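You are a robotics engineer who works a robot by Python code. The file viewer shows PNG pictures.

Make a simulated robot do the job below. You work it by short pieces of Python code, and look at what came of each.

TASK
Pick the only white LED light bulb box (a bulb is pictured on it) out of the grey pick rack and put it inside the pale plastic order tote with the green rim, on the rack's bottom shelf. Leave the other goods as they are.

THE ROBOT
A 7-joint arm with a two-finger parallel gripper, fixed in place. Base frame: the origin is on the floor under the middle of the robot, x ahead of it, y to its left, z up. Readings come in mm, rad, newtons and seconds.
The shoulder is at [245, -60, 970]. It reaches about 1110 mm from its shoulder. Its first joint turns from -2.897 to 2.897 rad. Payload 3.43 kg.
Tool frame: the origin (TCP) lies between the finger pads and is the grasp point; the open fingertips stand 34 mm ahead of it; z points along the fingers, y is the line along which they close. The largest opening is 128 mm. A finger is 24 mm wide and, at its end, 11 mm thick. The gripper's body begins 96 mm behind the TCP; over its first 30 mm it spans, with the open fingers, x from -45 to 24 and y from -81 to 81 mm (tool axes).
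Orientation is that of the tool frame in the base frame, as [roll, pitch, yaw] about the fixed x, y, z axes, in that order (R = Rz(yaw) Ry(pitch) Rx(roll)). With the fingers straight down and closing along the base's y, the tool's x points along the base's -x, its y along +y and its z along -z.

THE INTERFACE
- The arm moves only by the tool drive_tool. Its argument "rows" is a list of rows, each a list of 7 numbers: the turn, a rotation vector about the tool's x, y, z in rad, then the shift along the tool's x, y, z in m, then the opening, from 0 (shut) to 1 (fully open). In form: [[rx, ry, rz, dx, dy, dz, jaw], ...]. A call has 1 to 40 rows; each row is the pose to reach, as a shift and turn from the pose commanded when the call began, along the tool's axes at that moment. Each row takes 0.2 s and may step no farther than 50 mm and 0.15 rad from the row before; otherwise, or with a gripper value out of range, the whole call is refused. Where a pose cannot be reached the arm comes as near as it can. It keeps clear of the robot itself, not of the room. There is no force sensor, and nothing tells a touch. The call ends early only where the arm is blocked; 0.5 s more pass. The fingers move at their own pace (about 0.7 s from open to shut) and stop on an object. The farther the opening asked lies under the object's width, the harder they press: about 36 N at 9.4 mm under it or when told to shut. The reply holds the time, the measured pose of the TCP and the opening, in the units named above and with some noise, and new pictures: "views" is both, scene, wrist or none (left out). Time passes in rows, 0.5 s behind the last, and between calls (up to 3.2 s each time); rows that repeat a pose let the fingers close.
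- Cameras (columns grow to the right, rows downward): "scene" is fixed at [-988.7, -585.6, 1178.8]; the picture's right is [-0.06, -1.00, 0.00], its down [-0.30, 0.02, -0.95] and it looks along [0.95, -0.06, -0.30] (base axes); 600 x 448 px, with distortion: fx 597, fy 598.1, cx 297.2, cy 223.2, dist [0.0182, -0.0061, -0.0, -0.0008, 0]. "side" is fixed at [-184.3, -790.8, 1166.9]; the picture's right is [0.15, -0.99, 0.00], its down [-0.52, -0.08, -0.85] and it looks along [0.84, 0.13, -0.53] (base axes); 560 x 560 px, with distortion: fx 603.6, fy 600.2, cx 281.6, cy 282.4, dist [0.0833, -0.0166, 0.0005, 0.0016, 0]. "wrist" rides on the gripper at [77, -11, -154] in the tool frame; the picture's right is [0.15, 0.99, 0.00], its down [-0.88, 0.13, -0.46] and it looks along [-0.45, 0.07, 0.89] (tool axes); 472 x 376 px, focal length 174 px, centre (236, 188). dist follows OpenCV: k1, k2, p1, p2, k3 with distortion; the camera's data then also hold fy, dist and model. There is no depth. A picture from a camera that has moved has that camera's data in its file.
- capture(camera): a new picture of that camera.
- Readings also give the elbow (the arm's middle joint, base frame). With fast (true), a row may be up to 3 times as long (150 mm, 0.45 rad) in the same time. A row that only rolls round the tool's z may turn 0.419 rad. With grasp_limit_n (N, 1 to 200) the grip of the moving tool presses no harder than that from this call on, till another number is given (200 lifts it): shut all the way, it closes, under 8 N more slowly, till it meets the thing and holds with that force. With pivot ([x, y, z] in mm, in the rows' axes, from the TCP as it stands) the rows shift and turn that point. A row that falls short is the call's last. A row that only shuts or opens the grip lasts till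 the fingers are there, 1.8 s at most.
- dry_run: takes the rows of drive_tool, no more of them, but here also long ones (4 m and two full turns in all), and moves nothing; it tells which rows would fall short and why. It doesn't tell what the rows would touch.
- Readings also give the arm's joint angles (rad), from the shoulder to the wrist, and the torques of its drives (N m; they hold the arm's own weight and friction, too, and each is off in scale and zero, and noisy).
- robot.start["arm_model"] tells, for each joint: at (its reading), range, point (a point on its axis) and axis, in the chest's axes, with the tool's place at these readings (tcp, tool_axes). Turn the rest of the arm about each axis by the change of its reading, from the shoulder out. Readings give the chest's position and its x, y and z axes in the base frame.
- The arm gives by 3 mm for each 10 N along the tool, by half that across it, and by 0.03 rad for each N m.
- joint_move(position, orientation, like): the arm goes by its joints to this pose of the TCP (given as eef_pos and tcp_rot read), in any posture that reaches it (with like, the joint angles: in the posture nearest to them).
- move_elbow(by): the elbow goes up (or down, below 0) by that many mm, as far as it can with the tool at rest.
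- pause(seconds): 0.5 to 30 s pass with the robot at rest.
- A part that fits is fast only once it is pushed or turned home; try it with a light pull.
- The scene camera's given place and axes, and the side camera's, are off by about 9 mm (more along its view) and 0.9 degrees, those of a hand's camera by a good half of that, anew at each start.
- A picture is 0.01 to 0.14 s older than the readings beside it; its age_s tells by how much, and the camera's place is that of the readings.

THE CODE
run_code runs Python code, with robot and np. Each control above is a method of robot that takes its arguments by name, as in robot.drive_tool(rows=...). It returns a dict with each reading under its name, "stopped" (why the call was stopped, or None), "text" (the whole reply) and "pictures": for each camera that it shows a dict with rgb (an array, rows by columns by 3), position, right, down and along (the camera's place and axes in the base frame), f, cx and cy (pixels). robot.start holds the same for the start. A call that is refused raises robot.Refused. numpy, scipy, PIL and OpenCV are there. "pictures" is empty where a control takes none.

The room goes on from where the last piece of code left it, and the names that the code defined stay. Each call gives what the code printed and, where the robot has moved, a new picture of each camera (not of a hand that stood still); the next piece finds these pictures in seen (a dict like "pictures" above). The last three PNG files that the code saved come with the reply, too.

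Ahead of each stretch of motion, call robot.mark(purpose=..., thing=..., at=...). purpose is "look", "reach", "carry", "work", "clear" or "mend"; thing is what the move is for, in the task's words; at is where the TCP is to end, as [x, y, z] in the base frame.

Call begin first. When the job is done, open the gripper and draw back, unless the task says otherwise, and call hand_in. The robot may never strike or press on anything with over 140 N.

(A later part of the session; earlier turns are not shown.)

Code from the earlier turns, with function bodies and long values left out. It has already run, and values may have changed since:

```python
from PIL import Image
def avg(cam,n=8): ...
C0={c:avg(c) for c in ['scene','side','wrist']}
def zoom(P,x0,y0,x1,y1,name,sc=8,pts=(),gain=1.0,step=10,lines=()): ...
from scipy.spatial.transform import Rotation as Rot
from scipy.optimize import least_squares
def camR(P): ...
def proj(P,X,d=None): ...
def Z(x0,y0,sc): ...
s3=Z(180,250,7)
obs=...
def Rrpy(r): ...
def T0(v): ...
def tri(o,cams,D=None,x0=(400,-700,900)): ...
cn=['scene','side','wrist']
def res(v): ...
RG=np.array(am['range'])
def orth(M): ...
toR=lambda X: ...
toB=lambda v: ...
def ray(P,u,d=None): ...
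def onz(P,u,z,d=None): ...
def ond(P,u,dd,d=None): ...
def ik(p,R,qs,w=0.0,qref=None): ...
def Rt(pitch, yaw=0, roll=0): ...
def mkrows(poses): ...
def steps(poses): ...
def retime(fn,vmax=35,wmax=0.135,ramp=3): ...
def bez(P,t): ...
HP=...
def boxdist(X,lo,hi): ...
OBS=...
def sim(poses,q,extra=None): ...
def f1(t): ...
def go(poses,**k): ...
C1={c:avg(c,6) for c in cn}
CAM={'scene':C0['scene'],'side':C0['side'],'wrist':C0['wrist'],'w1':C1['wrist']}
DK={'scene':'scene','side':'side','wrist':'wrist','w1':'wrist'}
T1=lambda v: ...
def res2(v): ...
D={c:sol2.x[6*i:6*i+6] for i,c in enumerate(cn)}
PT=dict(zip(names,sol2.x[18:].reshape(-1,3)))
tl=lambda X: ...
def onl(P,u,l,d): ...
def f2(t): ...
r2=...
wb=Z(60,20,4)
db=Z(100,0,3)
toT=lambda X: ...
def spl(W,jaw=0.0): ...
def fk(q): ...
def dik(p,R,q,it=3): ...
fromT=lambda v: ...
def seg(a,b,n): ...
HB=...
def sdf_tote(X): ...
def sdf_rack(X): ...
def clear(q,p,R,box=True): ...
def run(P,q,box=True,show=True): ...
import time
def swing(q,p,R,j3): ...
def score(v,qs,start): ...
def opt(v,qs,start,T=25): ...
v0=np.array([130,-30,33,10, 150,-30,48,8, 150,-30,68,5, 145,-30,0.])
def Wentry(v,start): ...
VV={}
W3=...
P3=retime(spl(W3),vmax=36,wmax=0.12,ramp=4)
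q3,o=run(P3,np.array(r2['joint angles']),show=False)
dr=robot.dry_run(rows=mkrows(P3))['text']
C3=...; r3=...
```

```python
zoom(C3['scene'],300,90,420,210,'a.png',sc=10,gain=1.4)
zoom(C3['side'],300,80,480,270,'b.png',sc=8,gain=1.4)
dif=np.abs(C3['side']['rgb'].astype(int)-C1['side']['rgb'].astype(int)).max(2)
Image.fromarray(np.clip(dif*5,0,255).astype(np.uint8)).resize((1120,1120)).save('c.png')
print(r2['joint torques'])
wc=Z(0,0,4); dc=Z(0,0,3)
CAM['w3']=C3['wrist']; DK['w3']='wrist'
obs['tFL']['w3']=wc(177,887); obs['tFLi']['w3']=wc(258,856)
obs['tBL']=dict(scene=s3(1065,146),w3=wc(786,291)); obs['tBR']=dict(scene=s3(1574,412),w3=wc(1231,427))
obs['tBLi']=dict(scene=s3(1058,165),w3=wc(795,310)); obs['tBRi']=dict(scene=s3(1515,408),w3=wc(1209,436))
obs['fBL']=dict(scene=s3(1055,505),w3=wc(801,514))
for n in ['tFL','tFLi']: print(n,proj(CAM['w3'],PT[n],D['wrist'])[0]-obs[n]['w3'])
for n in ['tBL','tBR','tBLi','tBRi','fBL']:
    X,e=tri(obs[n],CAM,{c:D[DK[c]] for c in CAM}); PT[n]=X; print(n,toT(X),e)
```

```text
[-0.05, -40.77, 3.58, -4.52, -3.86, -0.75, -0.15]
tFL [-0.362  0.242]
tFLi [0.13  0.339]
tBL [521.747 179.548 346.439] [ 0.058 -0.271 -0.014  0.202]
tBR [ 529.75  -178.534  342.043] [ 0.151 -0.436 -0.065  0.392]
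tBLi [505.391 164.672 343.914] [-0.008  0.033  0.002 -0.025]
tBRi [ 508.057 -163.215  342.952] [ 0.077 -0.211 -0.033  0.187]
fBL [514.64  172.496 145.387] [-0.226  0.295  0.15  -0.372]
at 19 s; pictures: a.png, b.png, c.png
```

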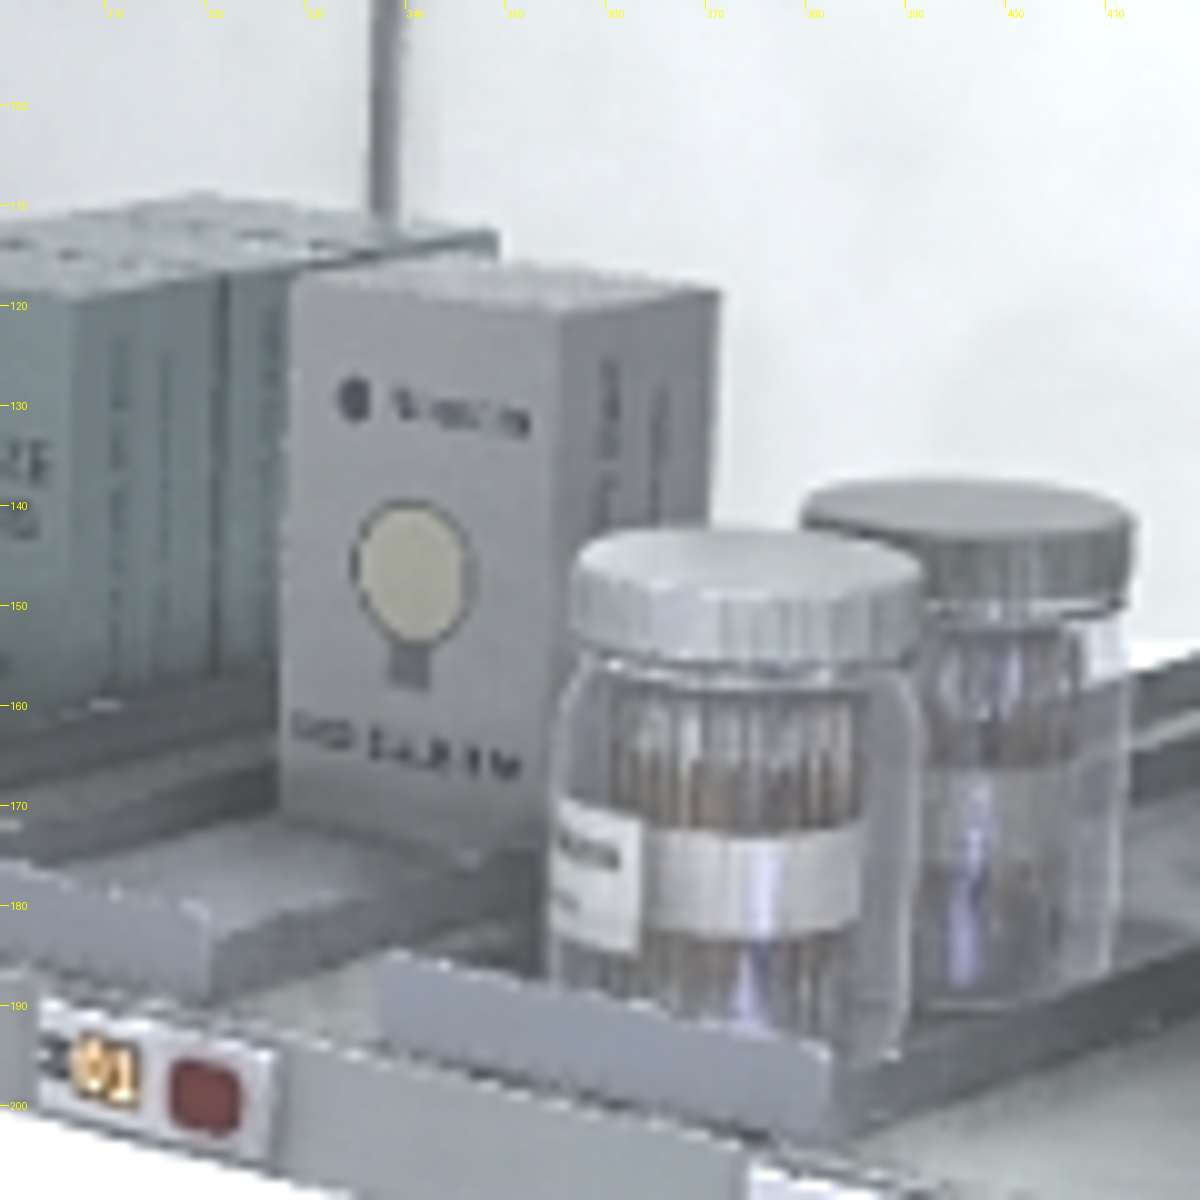

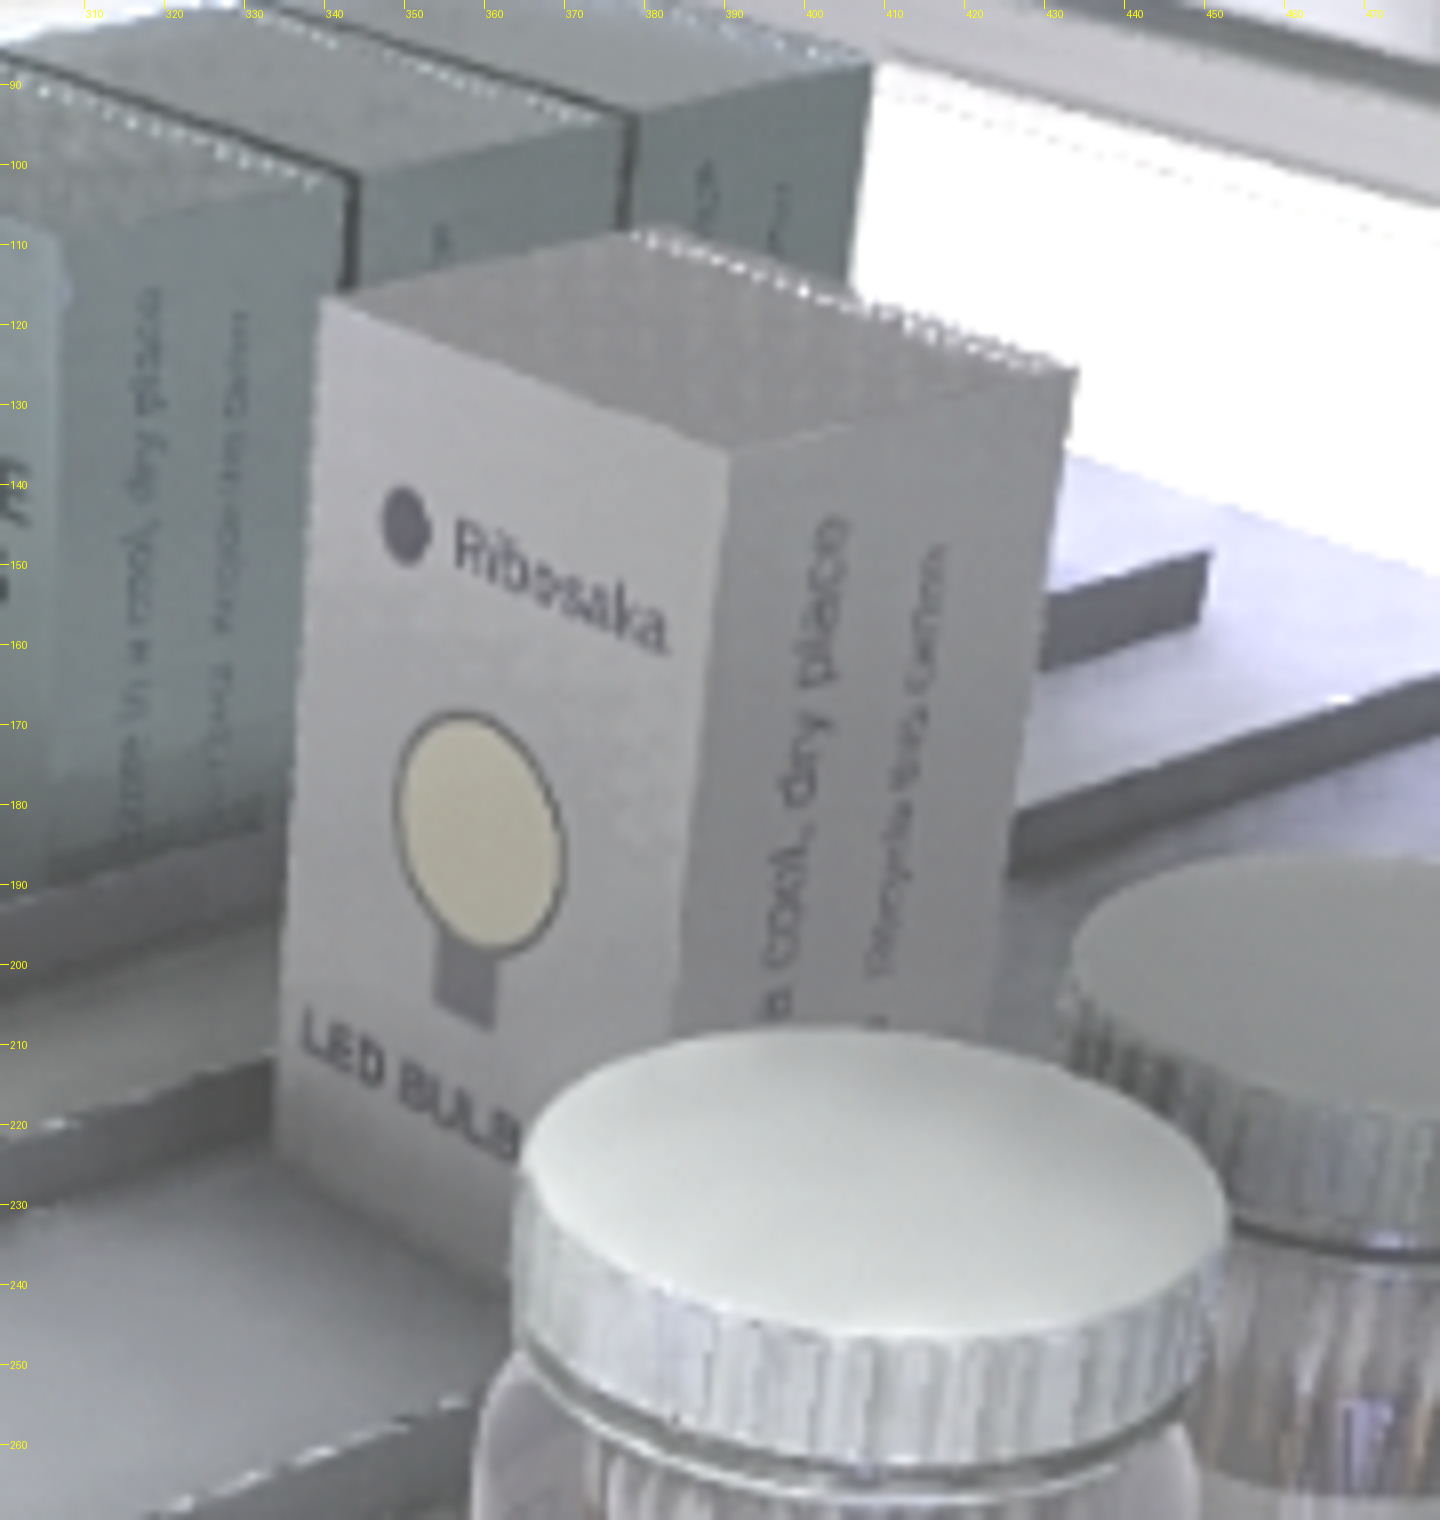

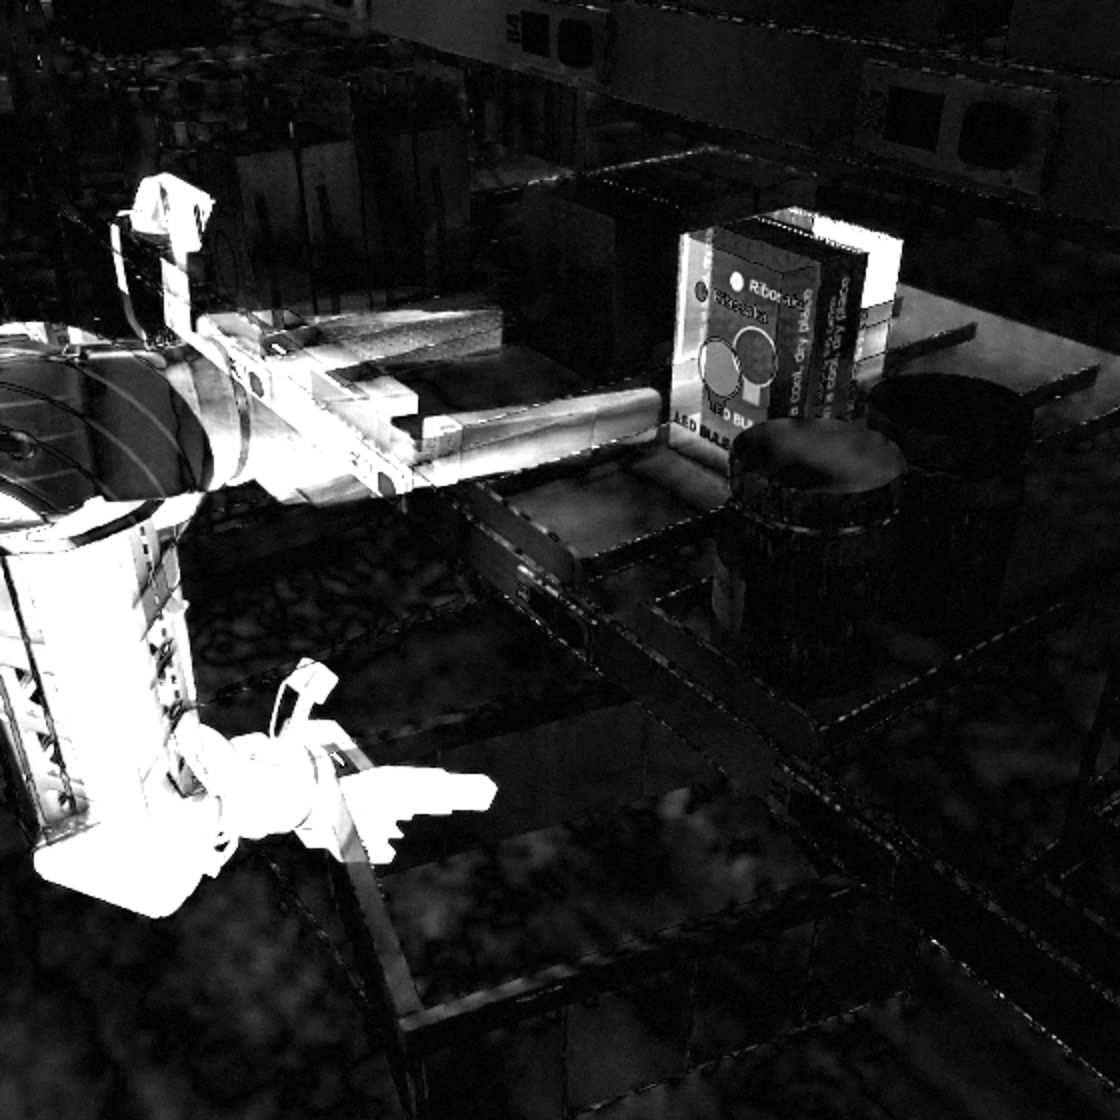

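```python
se=Z(300,90,10); de=Z(300,80,8)
for n,a,b in [('FLt',se(292,280),de(320,296)),('FRt',se(560,315),de(730,458)),('BRt',se(722,290),de(1078,368)),('BLt',se(455,260),de(640,228)),('logo',se(354,399),de(406,526)),('FLb',se(280,810),de(270,1145))]:
    z=PT[n][2]
    print(n,np.round(toR(onz(C0['side'],b,z,D['side'])),1),np.round(toR(onz(C0['scene'],a,z,D['scene'])),1),np.round(toR(tri(dict(scene=a,side=b),C0,D)[0]),1),'old',np.round(toR(onz(C0['side'],obs[n]['side'],z,D['side'])),1))
W4=[[60,240,475,30,0,0],[-10,200,535,31,2,0.1],[-70,145,640,33,2,0.5],[-95,105,770,33,1,0.9],[-95,78,870,25,0,1],[-60,62,912,14,0,1],[10,58,916,5,0,1],[70,58,910,1,0,1]]
P4=retime(spl(W4),vmax=38,wmax=0.12,ramp=3); print(len(P4),steps(P4).max(0))
q4,o=run(P4,np.array(r3['joint angles']),box=False)
for p,R,j in P4[-12:]:
    X=toR(p+np.r_[HB,HP[:4]]@R.T); print(np.round(toR(p)),{k:round(boxdist(X,*v)) for k,v in OBS.items()})
```

```text
FLt [156.7 104.2 957.3] [157.2 102.6 957.3] [153.8 100.7 958.5] old [183.2 103.8 957.3]
FRt [149.9  13.9 958.5] [150.8  15.2 958.5] [150.2  14.3 958.4] old [180.9  16.1 958.5]
BRt [213.2  11.2 958.8] [209.6   8.8 958.8] [215.6  13.1 957.9] old [242.7  13.7 958.8]
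BLt [214.9  98.6 958.2] [208.7  90.5 958.2] [212.2  95.3 959. ] old [243.2 100.8 958.2]
logo [152.6  78.2 930.9] [152.3  78.2 930.9] [152.9  78.6 930.7] old [180.5  78.6 930.9]
FLb [155.4 104.  820.1] [162.4 106.6 820.1] [149.9  97.5 824.1] old [179.7  99.6 820.1]
21 [37.256  0.118]
[ 55. 238. 478.] [ 1.68  1.56  0.29  1.97 -0.89 -0.85  1.6 ] elb [-226.   55.  932.] J6 [-162.  237.  604.] [218. 135. 108.   0.]
[ 41. 231. 488.] [ 1.71  1.54  0.27  2.01 -0.93 -0.83  1.56] elb [-235.   47.  941.] J6 [-176.  228.  614.] [230. 132. 115.   0.]
[ 19. 218. 506.] [ 1.75  1.5   0.24  2.07 -0.98 -0.79  1.5 ] elb [-251.   35.  959.] J6 [-198.  213.  633.] [248. 128. 132.   0.]
[ -5. 203. 530.] [ 1.8   1.45  0.2   2.14 -1.01 -0.75  1.46] elb [-270.   22.  985.] J6 [-221.  196.  659.] [253. 119. 156.   0.]
[-26. 187. 556.] [ 1.84  1.38  0.18  2.21 -1.03 -0.71  1.45] elb [-288.   13. 1017.] J6 [-240.  180.  687.] [259. 116. 182.   0.]
[-45. 172. 584.] [ 1.88  1.29  0.15  2.27 -1.02 -0.66  1.46] elb [-305.   10. 1054.] J6 [-257.  164.  718.] [265. 118. 210.   0.]
[-60. 156. 614.] [ 1.91  1.2   0.12  2.32 -1.01 -0.61  1.49] elb [-321.   13. 1094.] J6 [-271.  149.  750.] [273. 127. 240.   0.]
[-72. 142. 647.] [ 1.93  1.11  0.1   2.36 -1.   -0.56  1.53] elb [-337.   21. 1136.] J6 [-282.  135.  784.] [282. 138. 273.   0.]
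[-82. 131. 681.] [ 1.95  1.01  0.08  2.4  -0.99 -0.51  1.58] elb [-352.   34. 1176.] J6 [-292.  124.  818.] [292. 117. 307.   0.]
[-89. 120. 716.] [ 1.96  0.91  0.07  2.43 -0.98 -0.45  1.64] elb [-367.   53. 1217.] J6 [-300.  115.  853.] [300.  92. 343.   0.]
[-94. 110. 751.] [ 1.97  0.8   0.05  2.44 -0.96 -0.39  1.72] elb [-380.   78. 1256.] J6 [-305.  106.  888.] [305.  70. 378.   0.]
[-95. 100. 787.] [ 1.97  0.7   0.04  2.44 -0.95 -0.33  1.8 ] elb [-393.  106. 1290.] J6 [-306.   97.  923.] [306.  59. 414.   0.]
[-95.  91. 823.] [ 2.    0.63  0.04  2.44 -0.97 -0.29  1.84] elb [-408.  125. 1311.] J6 [-312.   90.  950.] [312.  59. 451.   0.]
[-95.  81. 859.] [ 2.04  0.59  0.05  2.43 -1.04 -0.25  1.85] elb [-424.  134. 1324.] J6 [-320.   81.  971.] [320.  59. 488.   0.]
[-86.  70. 893.] [ 2.08  0.59  0.07  2.4  -1.12 -0.25  1.84] elb [-434.  131. 1324.] J6 [-320.   70.  981.] [320.  50. 524.   0.]
[-60.  62. 912.] [ 2.08  0.65  0.11  2.35 -1.21 -0.3   1.8 ] elb [-428.  111. 1306.] J6 [-303.   62.  972.] [303.  24. 546.   0.]
[-23.  59. 915.] [ 2.06  0.74  0.16  2.29 -1.26 -0.38  1.77] elb [-410.   88. 1278.] J6 [-271.   59.  952.] [271. -13. 549.   0.]
[ 14.  58. 916.] [ 2.01  0.8   0.21  2.22 -1.28 -0.45  1.76] elb [-388.   75. 1256.] J6 [-236.   58.  936.] [236. -49. 538.   0.]
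[ 45.  58. 914.] [ 1.97  0.85  0.23  2.15 -1.28 -0.5   1.77] elb [-369.   68. 1238.] J6 [-205.   58.  924.] [205. -80. 530.   0.]
[ 64.  58. 911.] [ 1.95  0.88  0.25  2.11 -1.27 -0.53  1.78] elb [-358.   66. 1229.] J6 [-187.   58.  917.] [187. -98. 525.   0.]
[ 70.  58. 910.] [ 1.94  0.89  0.25  2.1  -1.26 -0.53  1.78] elb [-354.   65. 1226.] J6 [-181.   58.  914.] [ 181. -104.  523.    0.]
[-89. 120. 716.] {'up': 243, 'mid': 94, 'jar': 166, 'gauze': 257, 'tote': 342}
[-94. 110. 751.] {'up': 221, 'mid': 71, 'jar': 140, 'gauze': 248, 'tote': 378}
[-95. 100. 787.] {'up': 199, 'mid': 59, 'jar': 117, 'gauze': 240, 'tote': 414}
[-95.  91. 823.] {'up': 188, 'mid': 59, 'jar': 102, 'gauze': 236, 'tote': 450}
[-95.  81. 859.] {'up': 187, 'mid': 61, 'jar': 95, 'gauze': 237, 'tote': 488}
[-86.  70. 893.] {'up': 183, 'mid': 64, 'jar': 80, 'gauze': 229, 'tote': 523}
[-60.  62. 912.] {'up': 154, 'mid': 58, 'jar': 57, 'gauze': 206, 'tote': 546}
[-23.  59. 915.] {'up': 142, 'mid': 56, 'jar': 43, 'gauze': 172, 'tote': 548}
[ 14.  58. 916.] {'up': 128, 'mid': 59, 'jar': 42, 'gauze': 138, 'tote': 538}
[ 45.  58. 914.] {'up': 106, 'mid': 58, 'jar': 42, 'gauze': 111, 'tote': 530}
[ 64.  58. 911.] {'up': 94, 'mid': 45, 'jar': 42, 'gauze': 96, 'tote': 526}
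[ 70.  58. 910.] {'up': 91, 'mid': 39, 'jar': 42, 'gauze': 92, 'tote': 524}
at 19 s; pictures: none, as the robot has not moved
```

```python
W4=[[60,240,475,30,0,0],[-10,200,535,31,2,0.15],[-70,145,640,33,2,0.65],[-95,105,770,33,1,1],[-95,80,870,25,0,1],[-60,66,912,14,-1,1],[10,64,916,5,-2.5,1],[80,61.5,910,1,-2.5,1],[130,59.3,906.5,0,-2.5,1],[176,57.3,906,0,-2.5,1]]
P4=retime(spl(W4),vmax=36,wmax=0.12,ramp=4); print(len(P4),steps(P4).max(0))
for p,R,j in P4[-9:]:
    X=toR(p+np.r_[HB,HP[:4]]@R.T); print(np.round(toR(p)),j,{k:round(boxdist(X,*v)) for k,v in OBS.items()})
P4=P4+[P4[-1],(P4[-1][0],P4[-1][1],0.0)]
dr=robot.dry_run(rows=mkrows(P4))['text']; print(dr)
if 'every row is in reach' in dr:
    robot.mark(purpose='mend',thing='white LED light bulb box',at=[float(x) for x in P4[-1][0]])
    r4=go(P4,grasp_limit_n=200)
    C4={c:avg(c,4) for c in cn}
    zoom(C4['wrist'],60,20,420,300,'a.png',sc=4,gain=1.5)
    zoom(C4['side'],100,0,560,420,'b.png',sc=3,gain=1.3,step=20)
```

```text
26 [35.185  0.115]
[-35.  65. 915.] 1.0 {'up': 145, 'mid': 55, 'jar': 49, 'gauze': 179, 'tote': 551}
[  1.  64. 916.] 1.0 {'up': 137, 'mid': 59, 'jar': 47, 'gauze': 146, 'tote': 540}
[ 36.  63. 915.] 1.0 {'up': 111, 'mid': 59, 'jar': 46, 'gauze': 115, 'tote': 531}
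[ 71.  62. 911.] 1.0 {'up': 87, 'mid': 38, 'jar': 44, 'gauze': 87, 'tote': 524}
[106.  60. 908.] 1.0 {'up': 68, 'mid': 20, 'jar': 43, 'gauze': 65, 'tote': 517}
[136.  59. 906.] 1.0 {'up': 60, 'mid': 18, 'jar': 42, 'gauze': 59, 'tote': 512}
[158.  58. 906.] 1.0 {'up': 60, 'mid': 18, 'jar': 41, 'gauze': 59, 'tote': 510}
[172.  57. 906.] 1.0 {'up': 60, 'mid': 18, 'jar': 42, 'gauze': 60, 'tote': 509}
[176.  57. 906.] 1.0 {'up': 60, 'mid': 17, 'jar': 43, 'gauze': 60, 'tote': 509}
every row is in reach
time_s: 26.5
eef_pos: [502.0, -797.4, 907.7]
tcp_rot: [-2.827, -1.567, -1.148]
finger_gap: 77.8
joint angles: [1.833, 0.948, 0.379, 1.883, -0.993, -0.651, 1.995]
joint torques: [0.57, -37.4, 5.44, -3.05, -2.8, -0.71, -0.15]
elbow: [157.3, -444.6, 1205.9]
joints allow a turn about the tool's z of: [1.047, -5.236]
chest position: [258.6, -0.1, 966.9]
chest axes: [[0.9999, 0.0, -0.0136], [0.0, 1.0, 0.0], [0.0136, 0.0, 0.9999]]
stopped None rack [174.874  56.849 907.7  ] err [-1.115  0.479  1.7  ] [-0.003 -0.004  0.001] elbow [-318.342   61.766 1205.9  ]
at 27 s; pictures: scene, wrist, side, a.png, b.png
```

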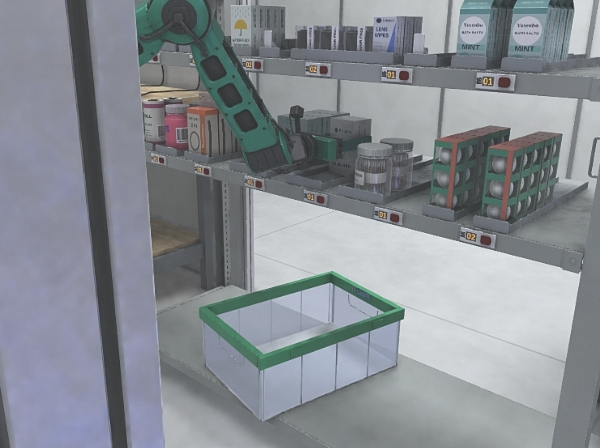

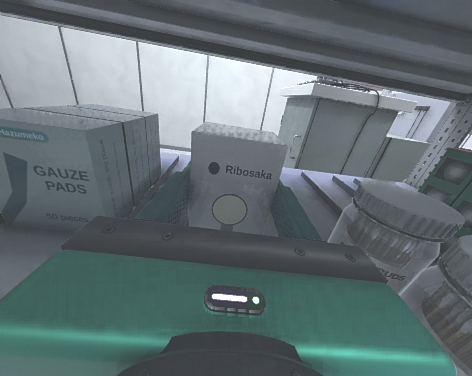

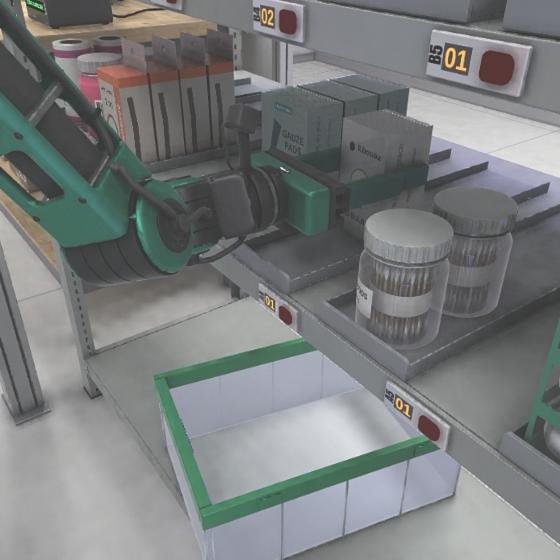

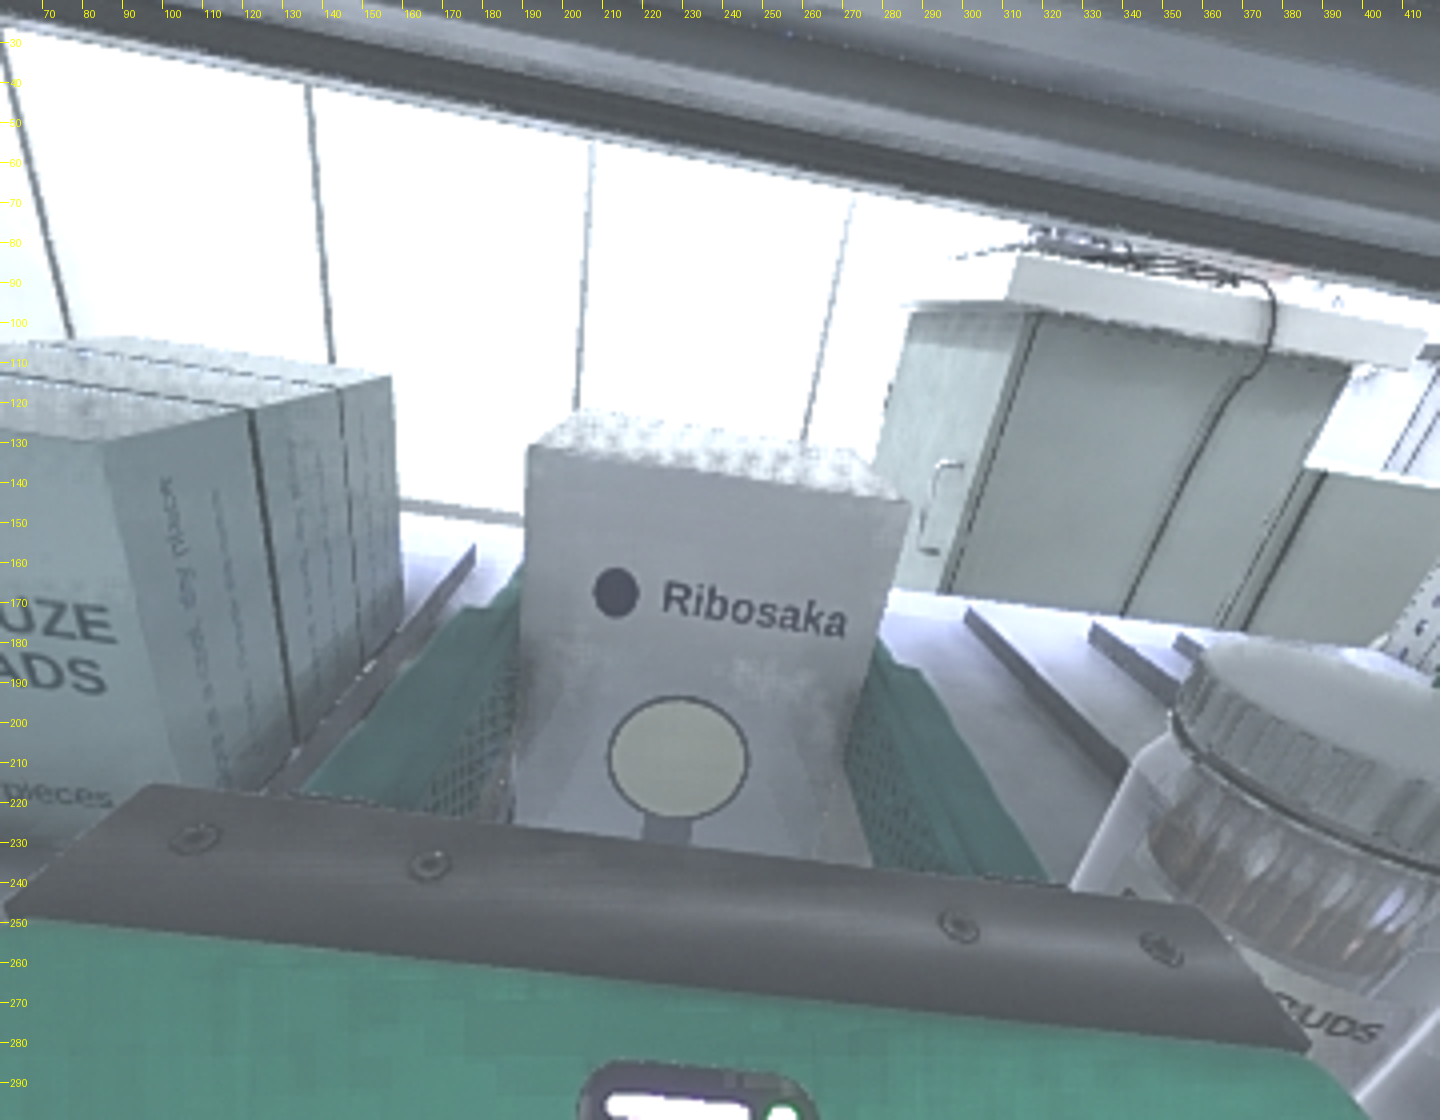

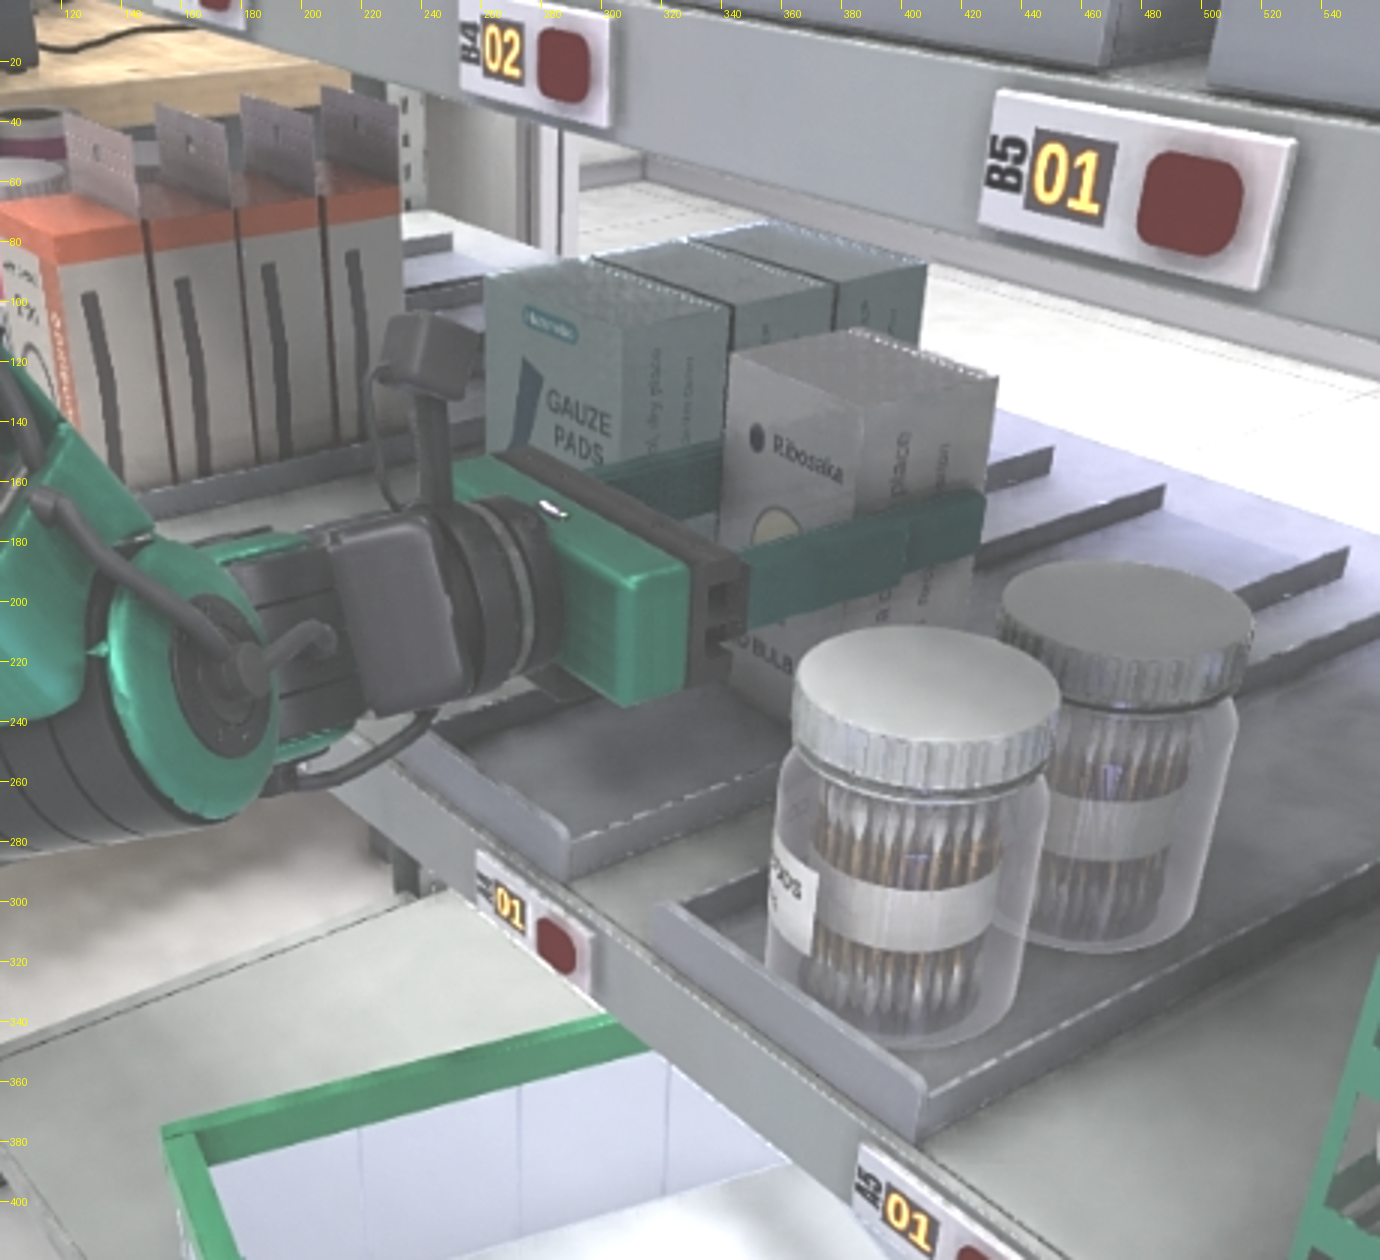

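```python
W5=[[176,57.3,906,0,-2.5],[175,57.3,922,0,-2.5],[168,57.4,936,0,-2.3]]
P5=retime(spl(W5),vmax=9,ramp=2); print(len(P5))
robot.mark(purpose='carry',thing='white LED light bulb box',at=[float(x) for x in P5[-1][0]])
r5=go(P5)
C5={c:avg(c,4) for c in cn}
zoom(C5['wrist'],60,20,420,300,'a.png',sc=4,gain=1.5)
zoom(C5['side'],100,0,560,420,'b.png',sc=3,gain=1.3,step=20)
```

```text
6
time_s: 28.1
eef_pos: [496.3, -791.5, 935.3]
tcp_rot: [3.088, -1.566, -0.779]
finger_gap: 77.4
joint angles: [1.848, 0.88, 0.384, 1.911, -0.97, -0.639, 2.044]
joint torques: [0.54, -38.93, 5.74, -4.33, -3.66, -0.68, -0.01]
elbow: [158.2, -428.0, 1230.4]
joints allow a turn about the tool's z of: [1.047, -5.236]
chest position: [258.6, -0.2, 966.9]
chest axes: [[0.9999, 0.0, -0.0136], [0.0, 1.0, 0.0001], [0.0136, -0.0001, 0.9999]]
stopped None rack [166.671  56.977 935.3  ] err [-1.238  0.643 -0.7  ] [-0.005 -0.005 -0.   ] elbow [-329.464   74.122 1230.4  ]
at 28 s; pictures: scene, wrist, side, a.png, b.png
```

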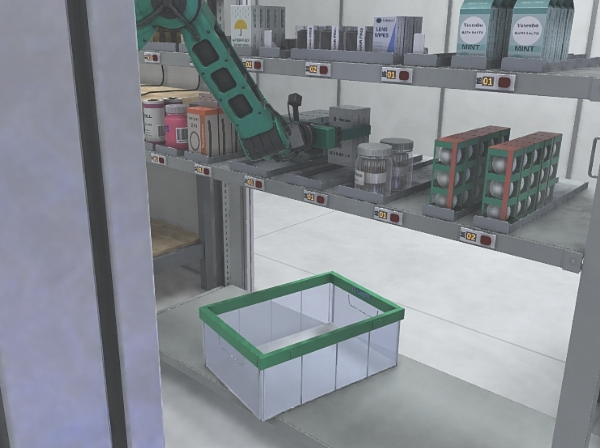

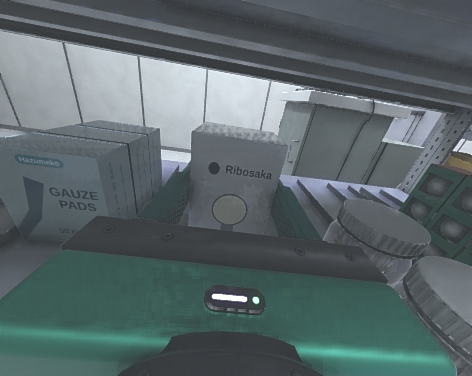

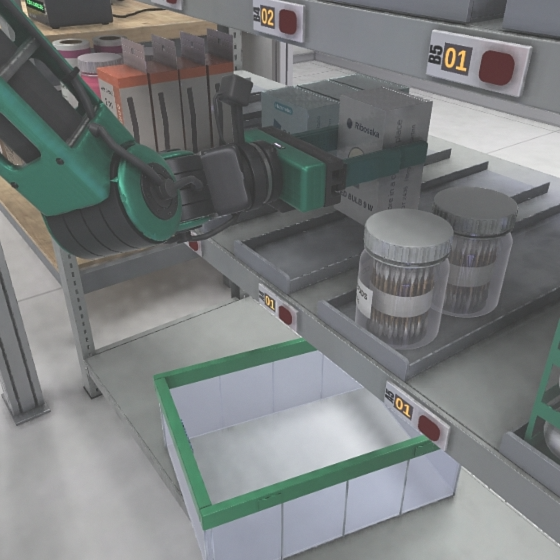

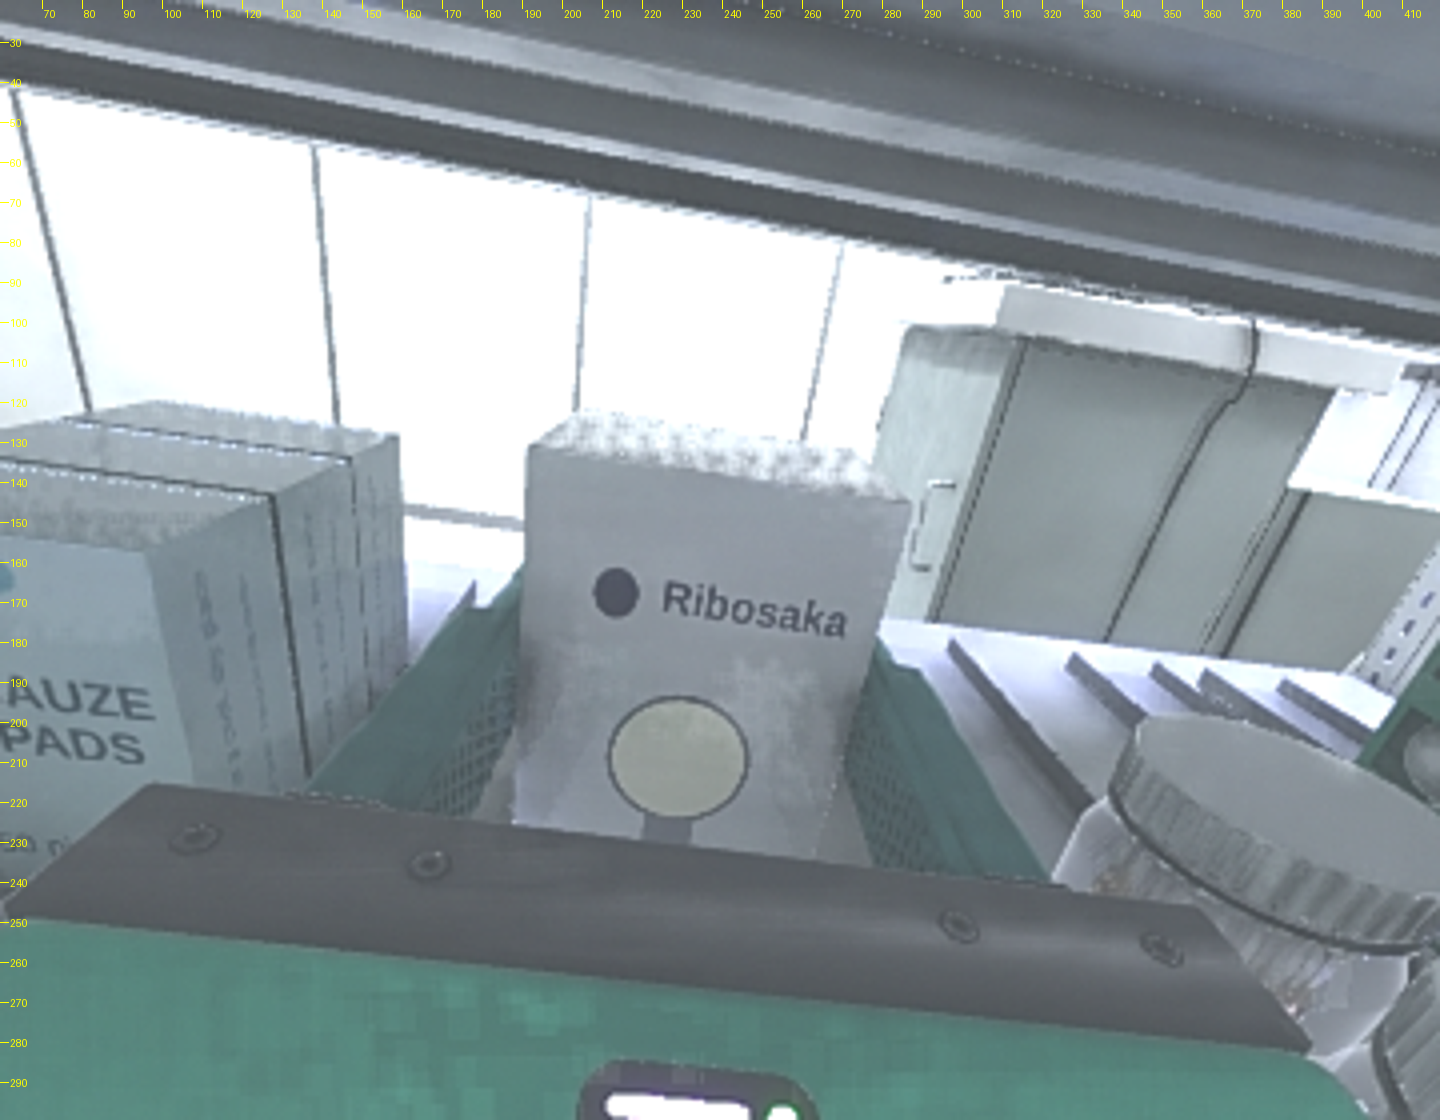

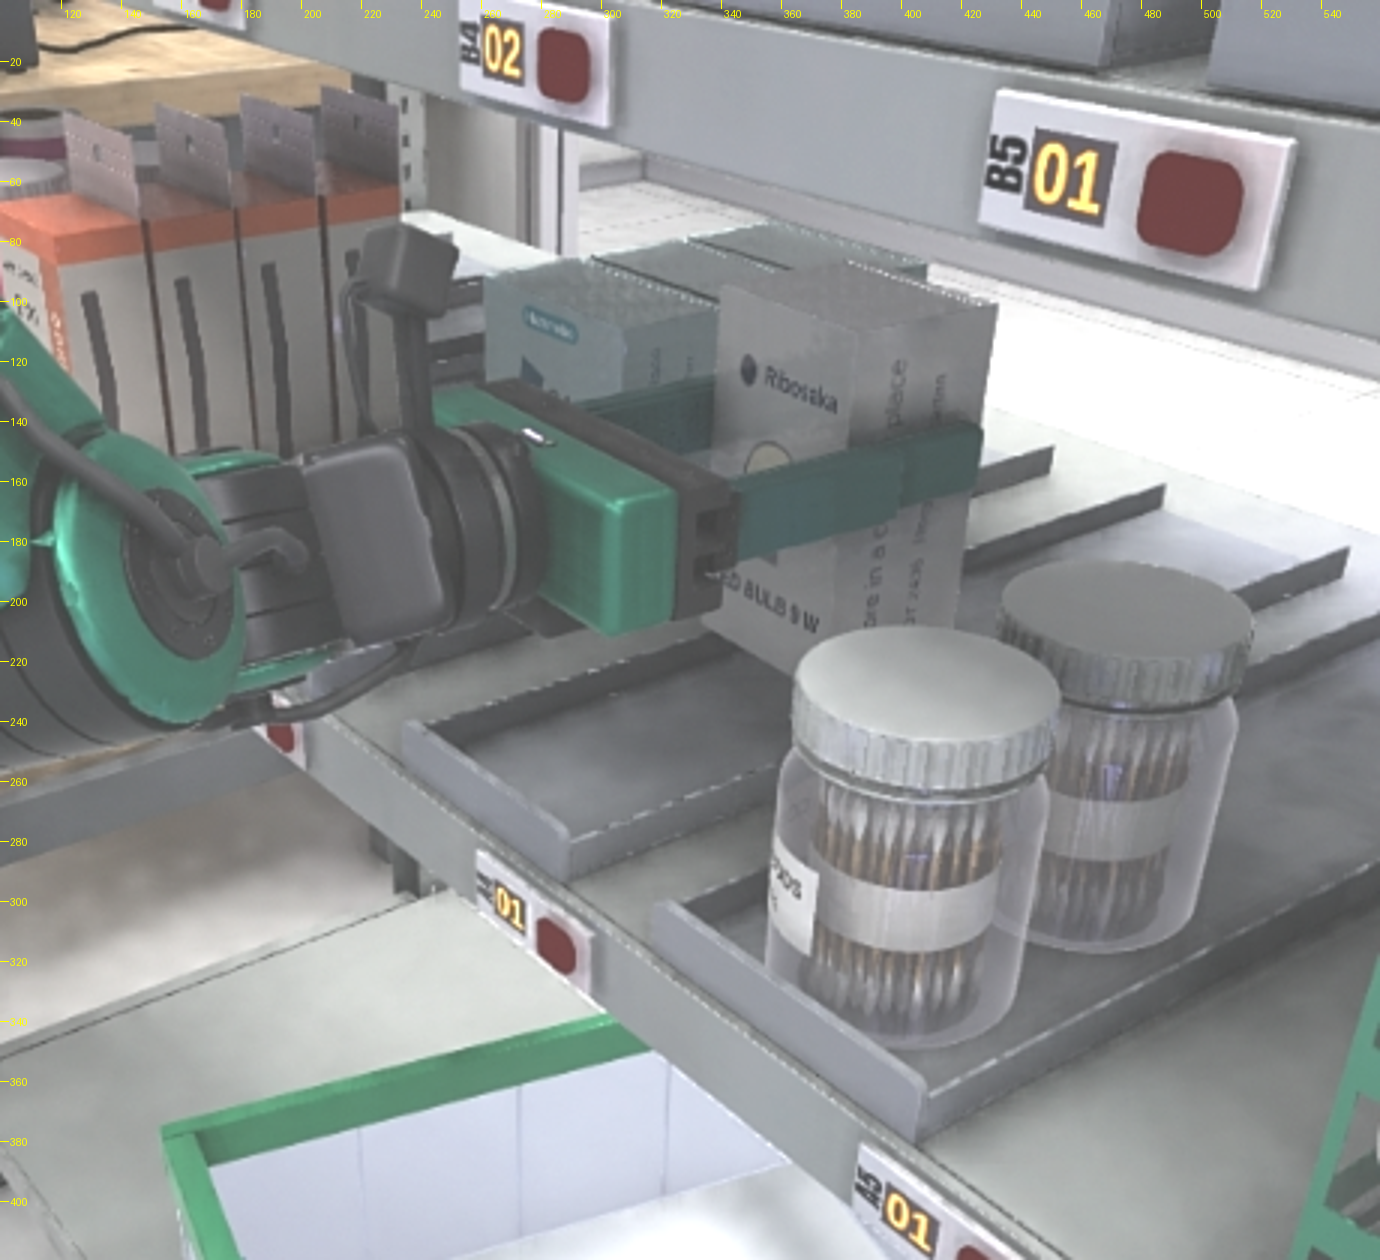

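```python
p5=np.array(r5['eef_pos']); R5=Rrpy(r5['tcp_rot']); CC={'wrist':C5['wrist'],'side':C5['side']}
for n,a,b in [('FLt',wb(527,446),db(721,287)),('FRt',wb(910,502),db(860,335)),('BLt',wb(582,409),db(845,260)),('BRt',wb(852,450),db(998,305)),('logo',wb(616,592),db(749,370))]:
    X,e=tri(dict(wrist=a,side=b),CC,D); print(n,np.round((X-p5)@R5,1),np.round(e,1))
BOX=np.array([[x,y,z] for x in np.linspace(-87,52,6) for y in(-42,0,42) for z in(-21,11,43)])
W6=[[168,57.4,936,0,-2.3],[90,58,943,0,-1],[0,60,948,5,0],[-65,64,942,15,0],[-98,76,888,26,0],[-100,105,770,33,1],[-70,145,640,33,2],[-5,203,532,31,2],[75,243,470,30,0]]
P6=retime(spl(W6),vmax=32,wmax=0.11,ramp=4); print(len(P6),steps(P6).max(0))
q6,o=run(P6,np.array(r5['joint angles']),show=False); print(q6,o[10:].min(0))
print([round(boxdist(toR(p+BOX@R.T),*OBS['mid'])) for p,R,j in P6])
dr=robot.dry_run(rows=mkrows(P6))['text']; print(dr)
if 'every row is in reach' in dr:
    robot.mark(purpose='carry',thing='white LED light bulb box',at=[float(x) for x in P6[-1][0]])
    r6=go(P6)
    C6={c:avg(c,4) for c in cn}
    zoom(C6['wrist'],60,20,420,300,'a.png',sc=4,gain=1.1)
    zoom(C6['side'],0,140,420,560,'b.png',sc=3,gain=1.1,step=20)
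```

```text
FLt [ 50.2 -38.1 -20.5] [ 0.   0.5  0.  -0.8]
FRt [ 50.6  39.3 -20.9] [ 0.   0.6  0.1 -0.7]
BLt [ 51.1 -36.6  38.9] [ 0.  0. -0. -0.]
BRt [50.5 40.  43.7] [ 0.   0.4  0.  -0.3]
logo [ 23.2 -18.1 -21. ] [ 0.  -0.1 -0.   0.1]
30 [31.277  0.107]
[ 1.702  1.592  0.368  1.92  -0.787 -0.838  1.628] [210.022  32.89   55.669   0.   ]
[7, 9, 10, 13, 15, 16, 16, 14, 28, 59, 69, 62, 47, 35, 35, 35, 48, 70, 88, 106, 125, 145, 165, 187, 208, 227, 242, 252, 258, 259]
every row is in reach
time_s: 35.0
eef_pos: [562.1, -594.4, 470.8]
tcp_rot: [3.138, -1.044, -0.78]
finger_gap: 77.4
joint angles: [1.7, 1.583, 0.363, 1.927, -0.785, -0.836, 1.632]
joint torques: [0.57, -36.81, 6.78, 1.15, -3.3, -0.22, -0.1]
elbow: [205.6, -513.0, 922.0]
joints allow a turn about the tool's z of: [1.047, -6.283]
chest position: [258.7, -0.2, 966.9]
chest axes: [[0.9999, 0.0, -0.0137], [0.0, 1.0, 0.0001], [0.0137, -0.0001, 0.9999]]
stopped None rack [ 73.522 242.723 470.8  ] err [-1.24   0.851  0.8  ] [ 0.002 -0.003 -0.004] elbow [-235.799   47.689  922.   ]
at 35 s; pictures: scene, wrist, side, a.png, b.png
```

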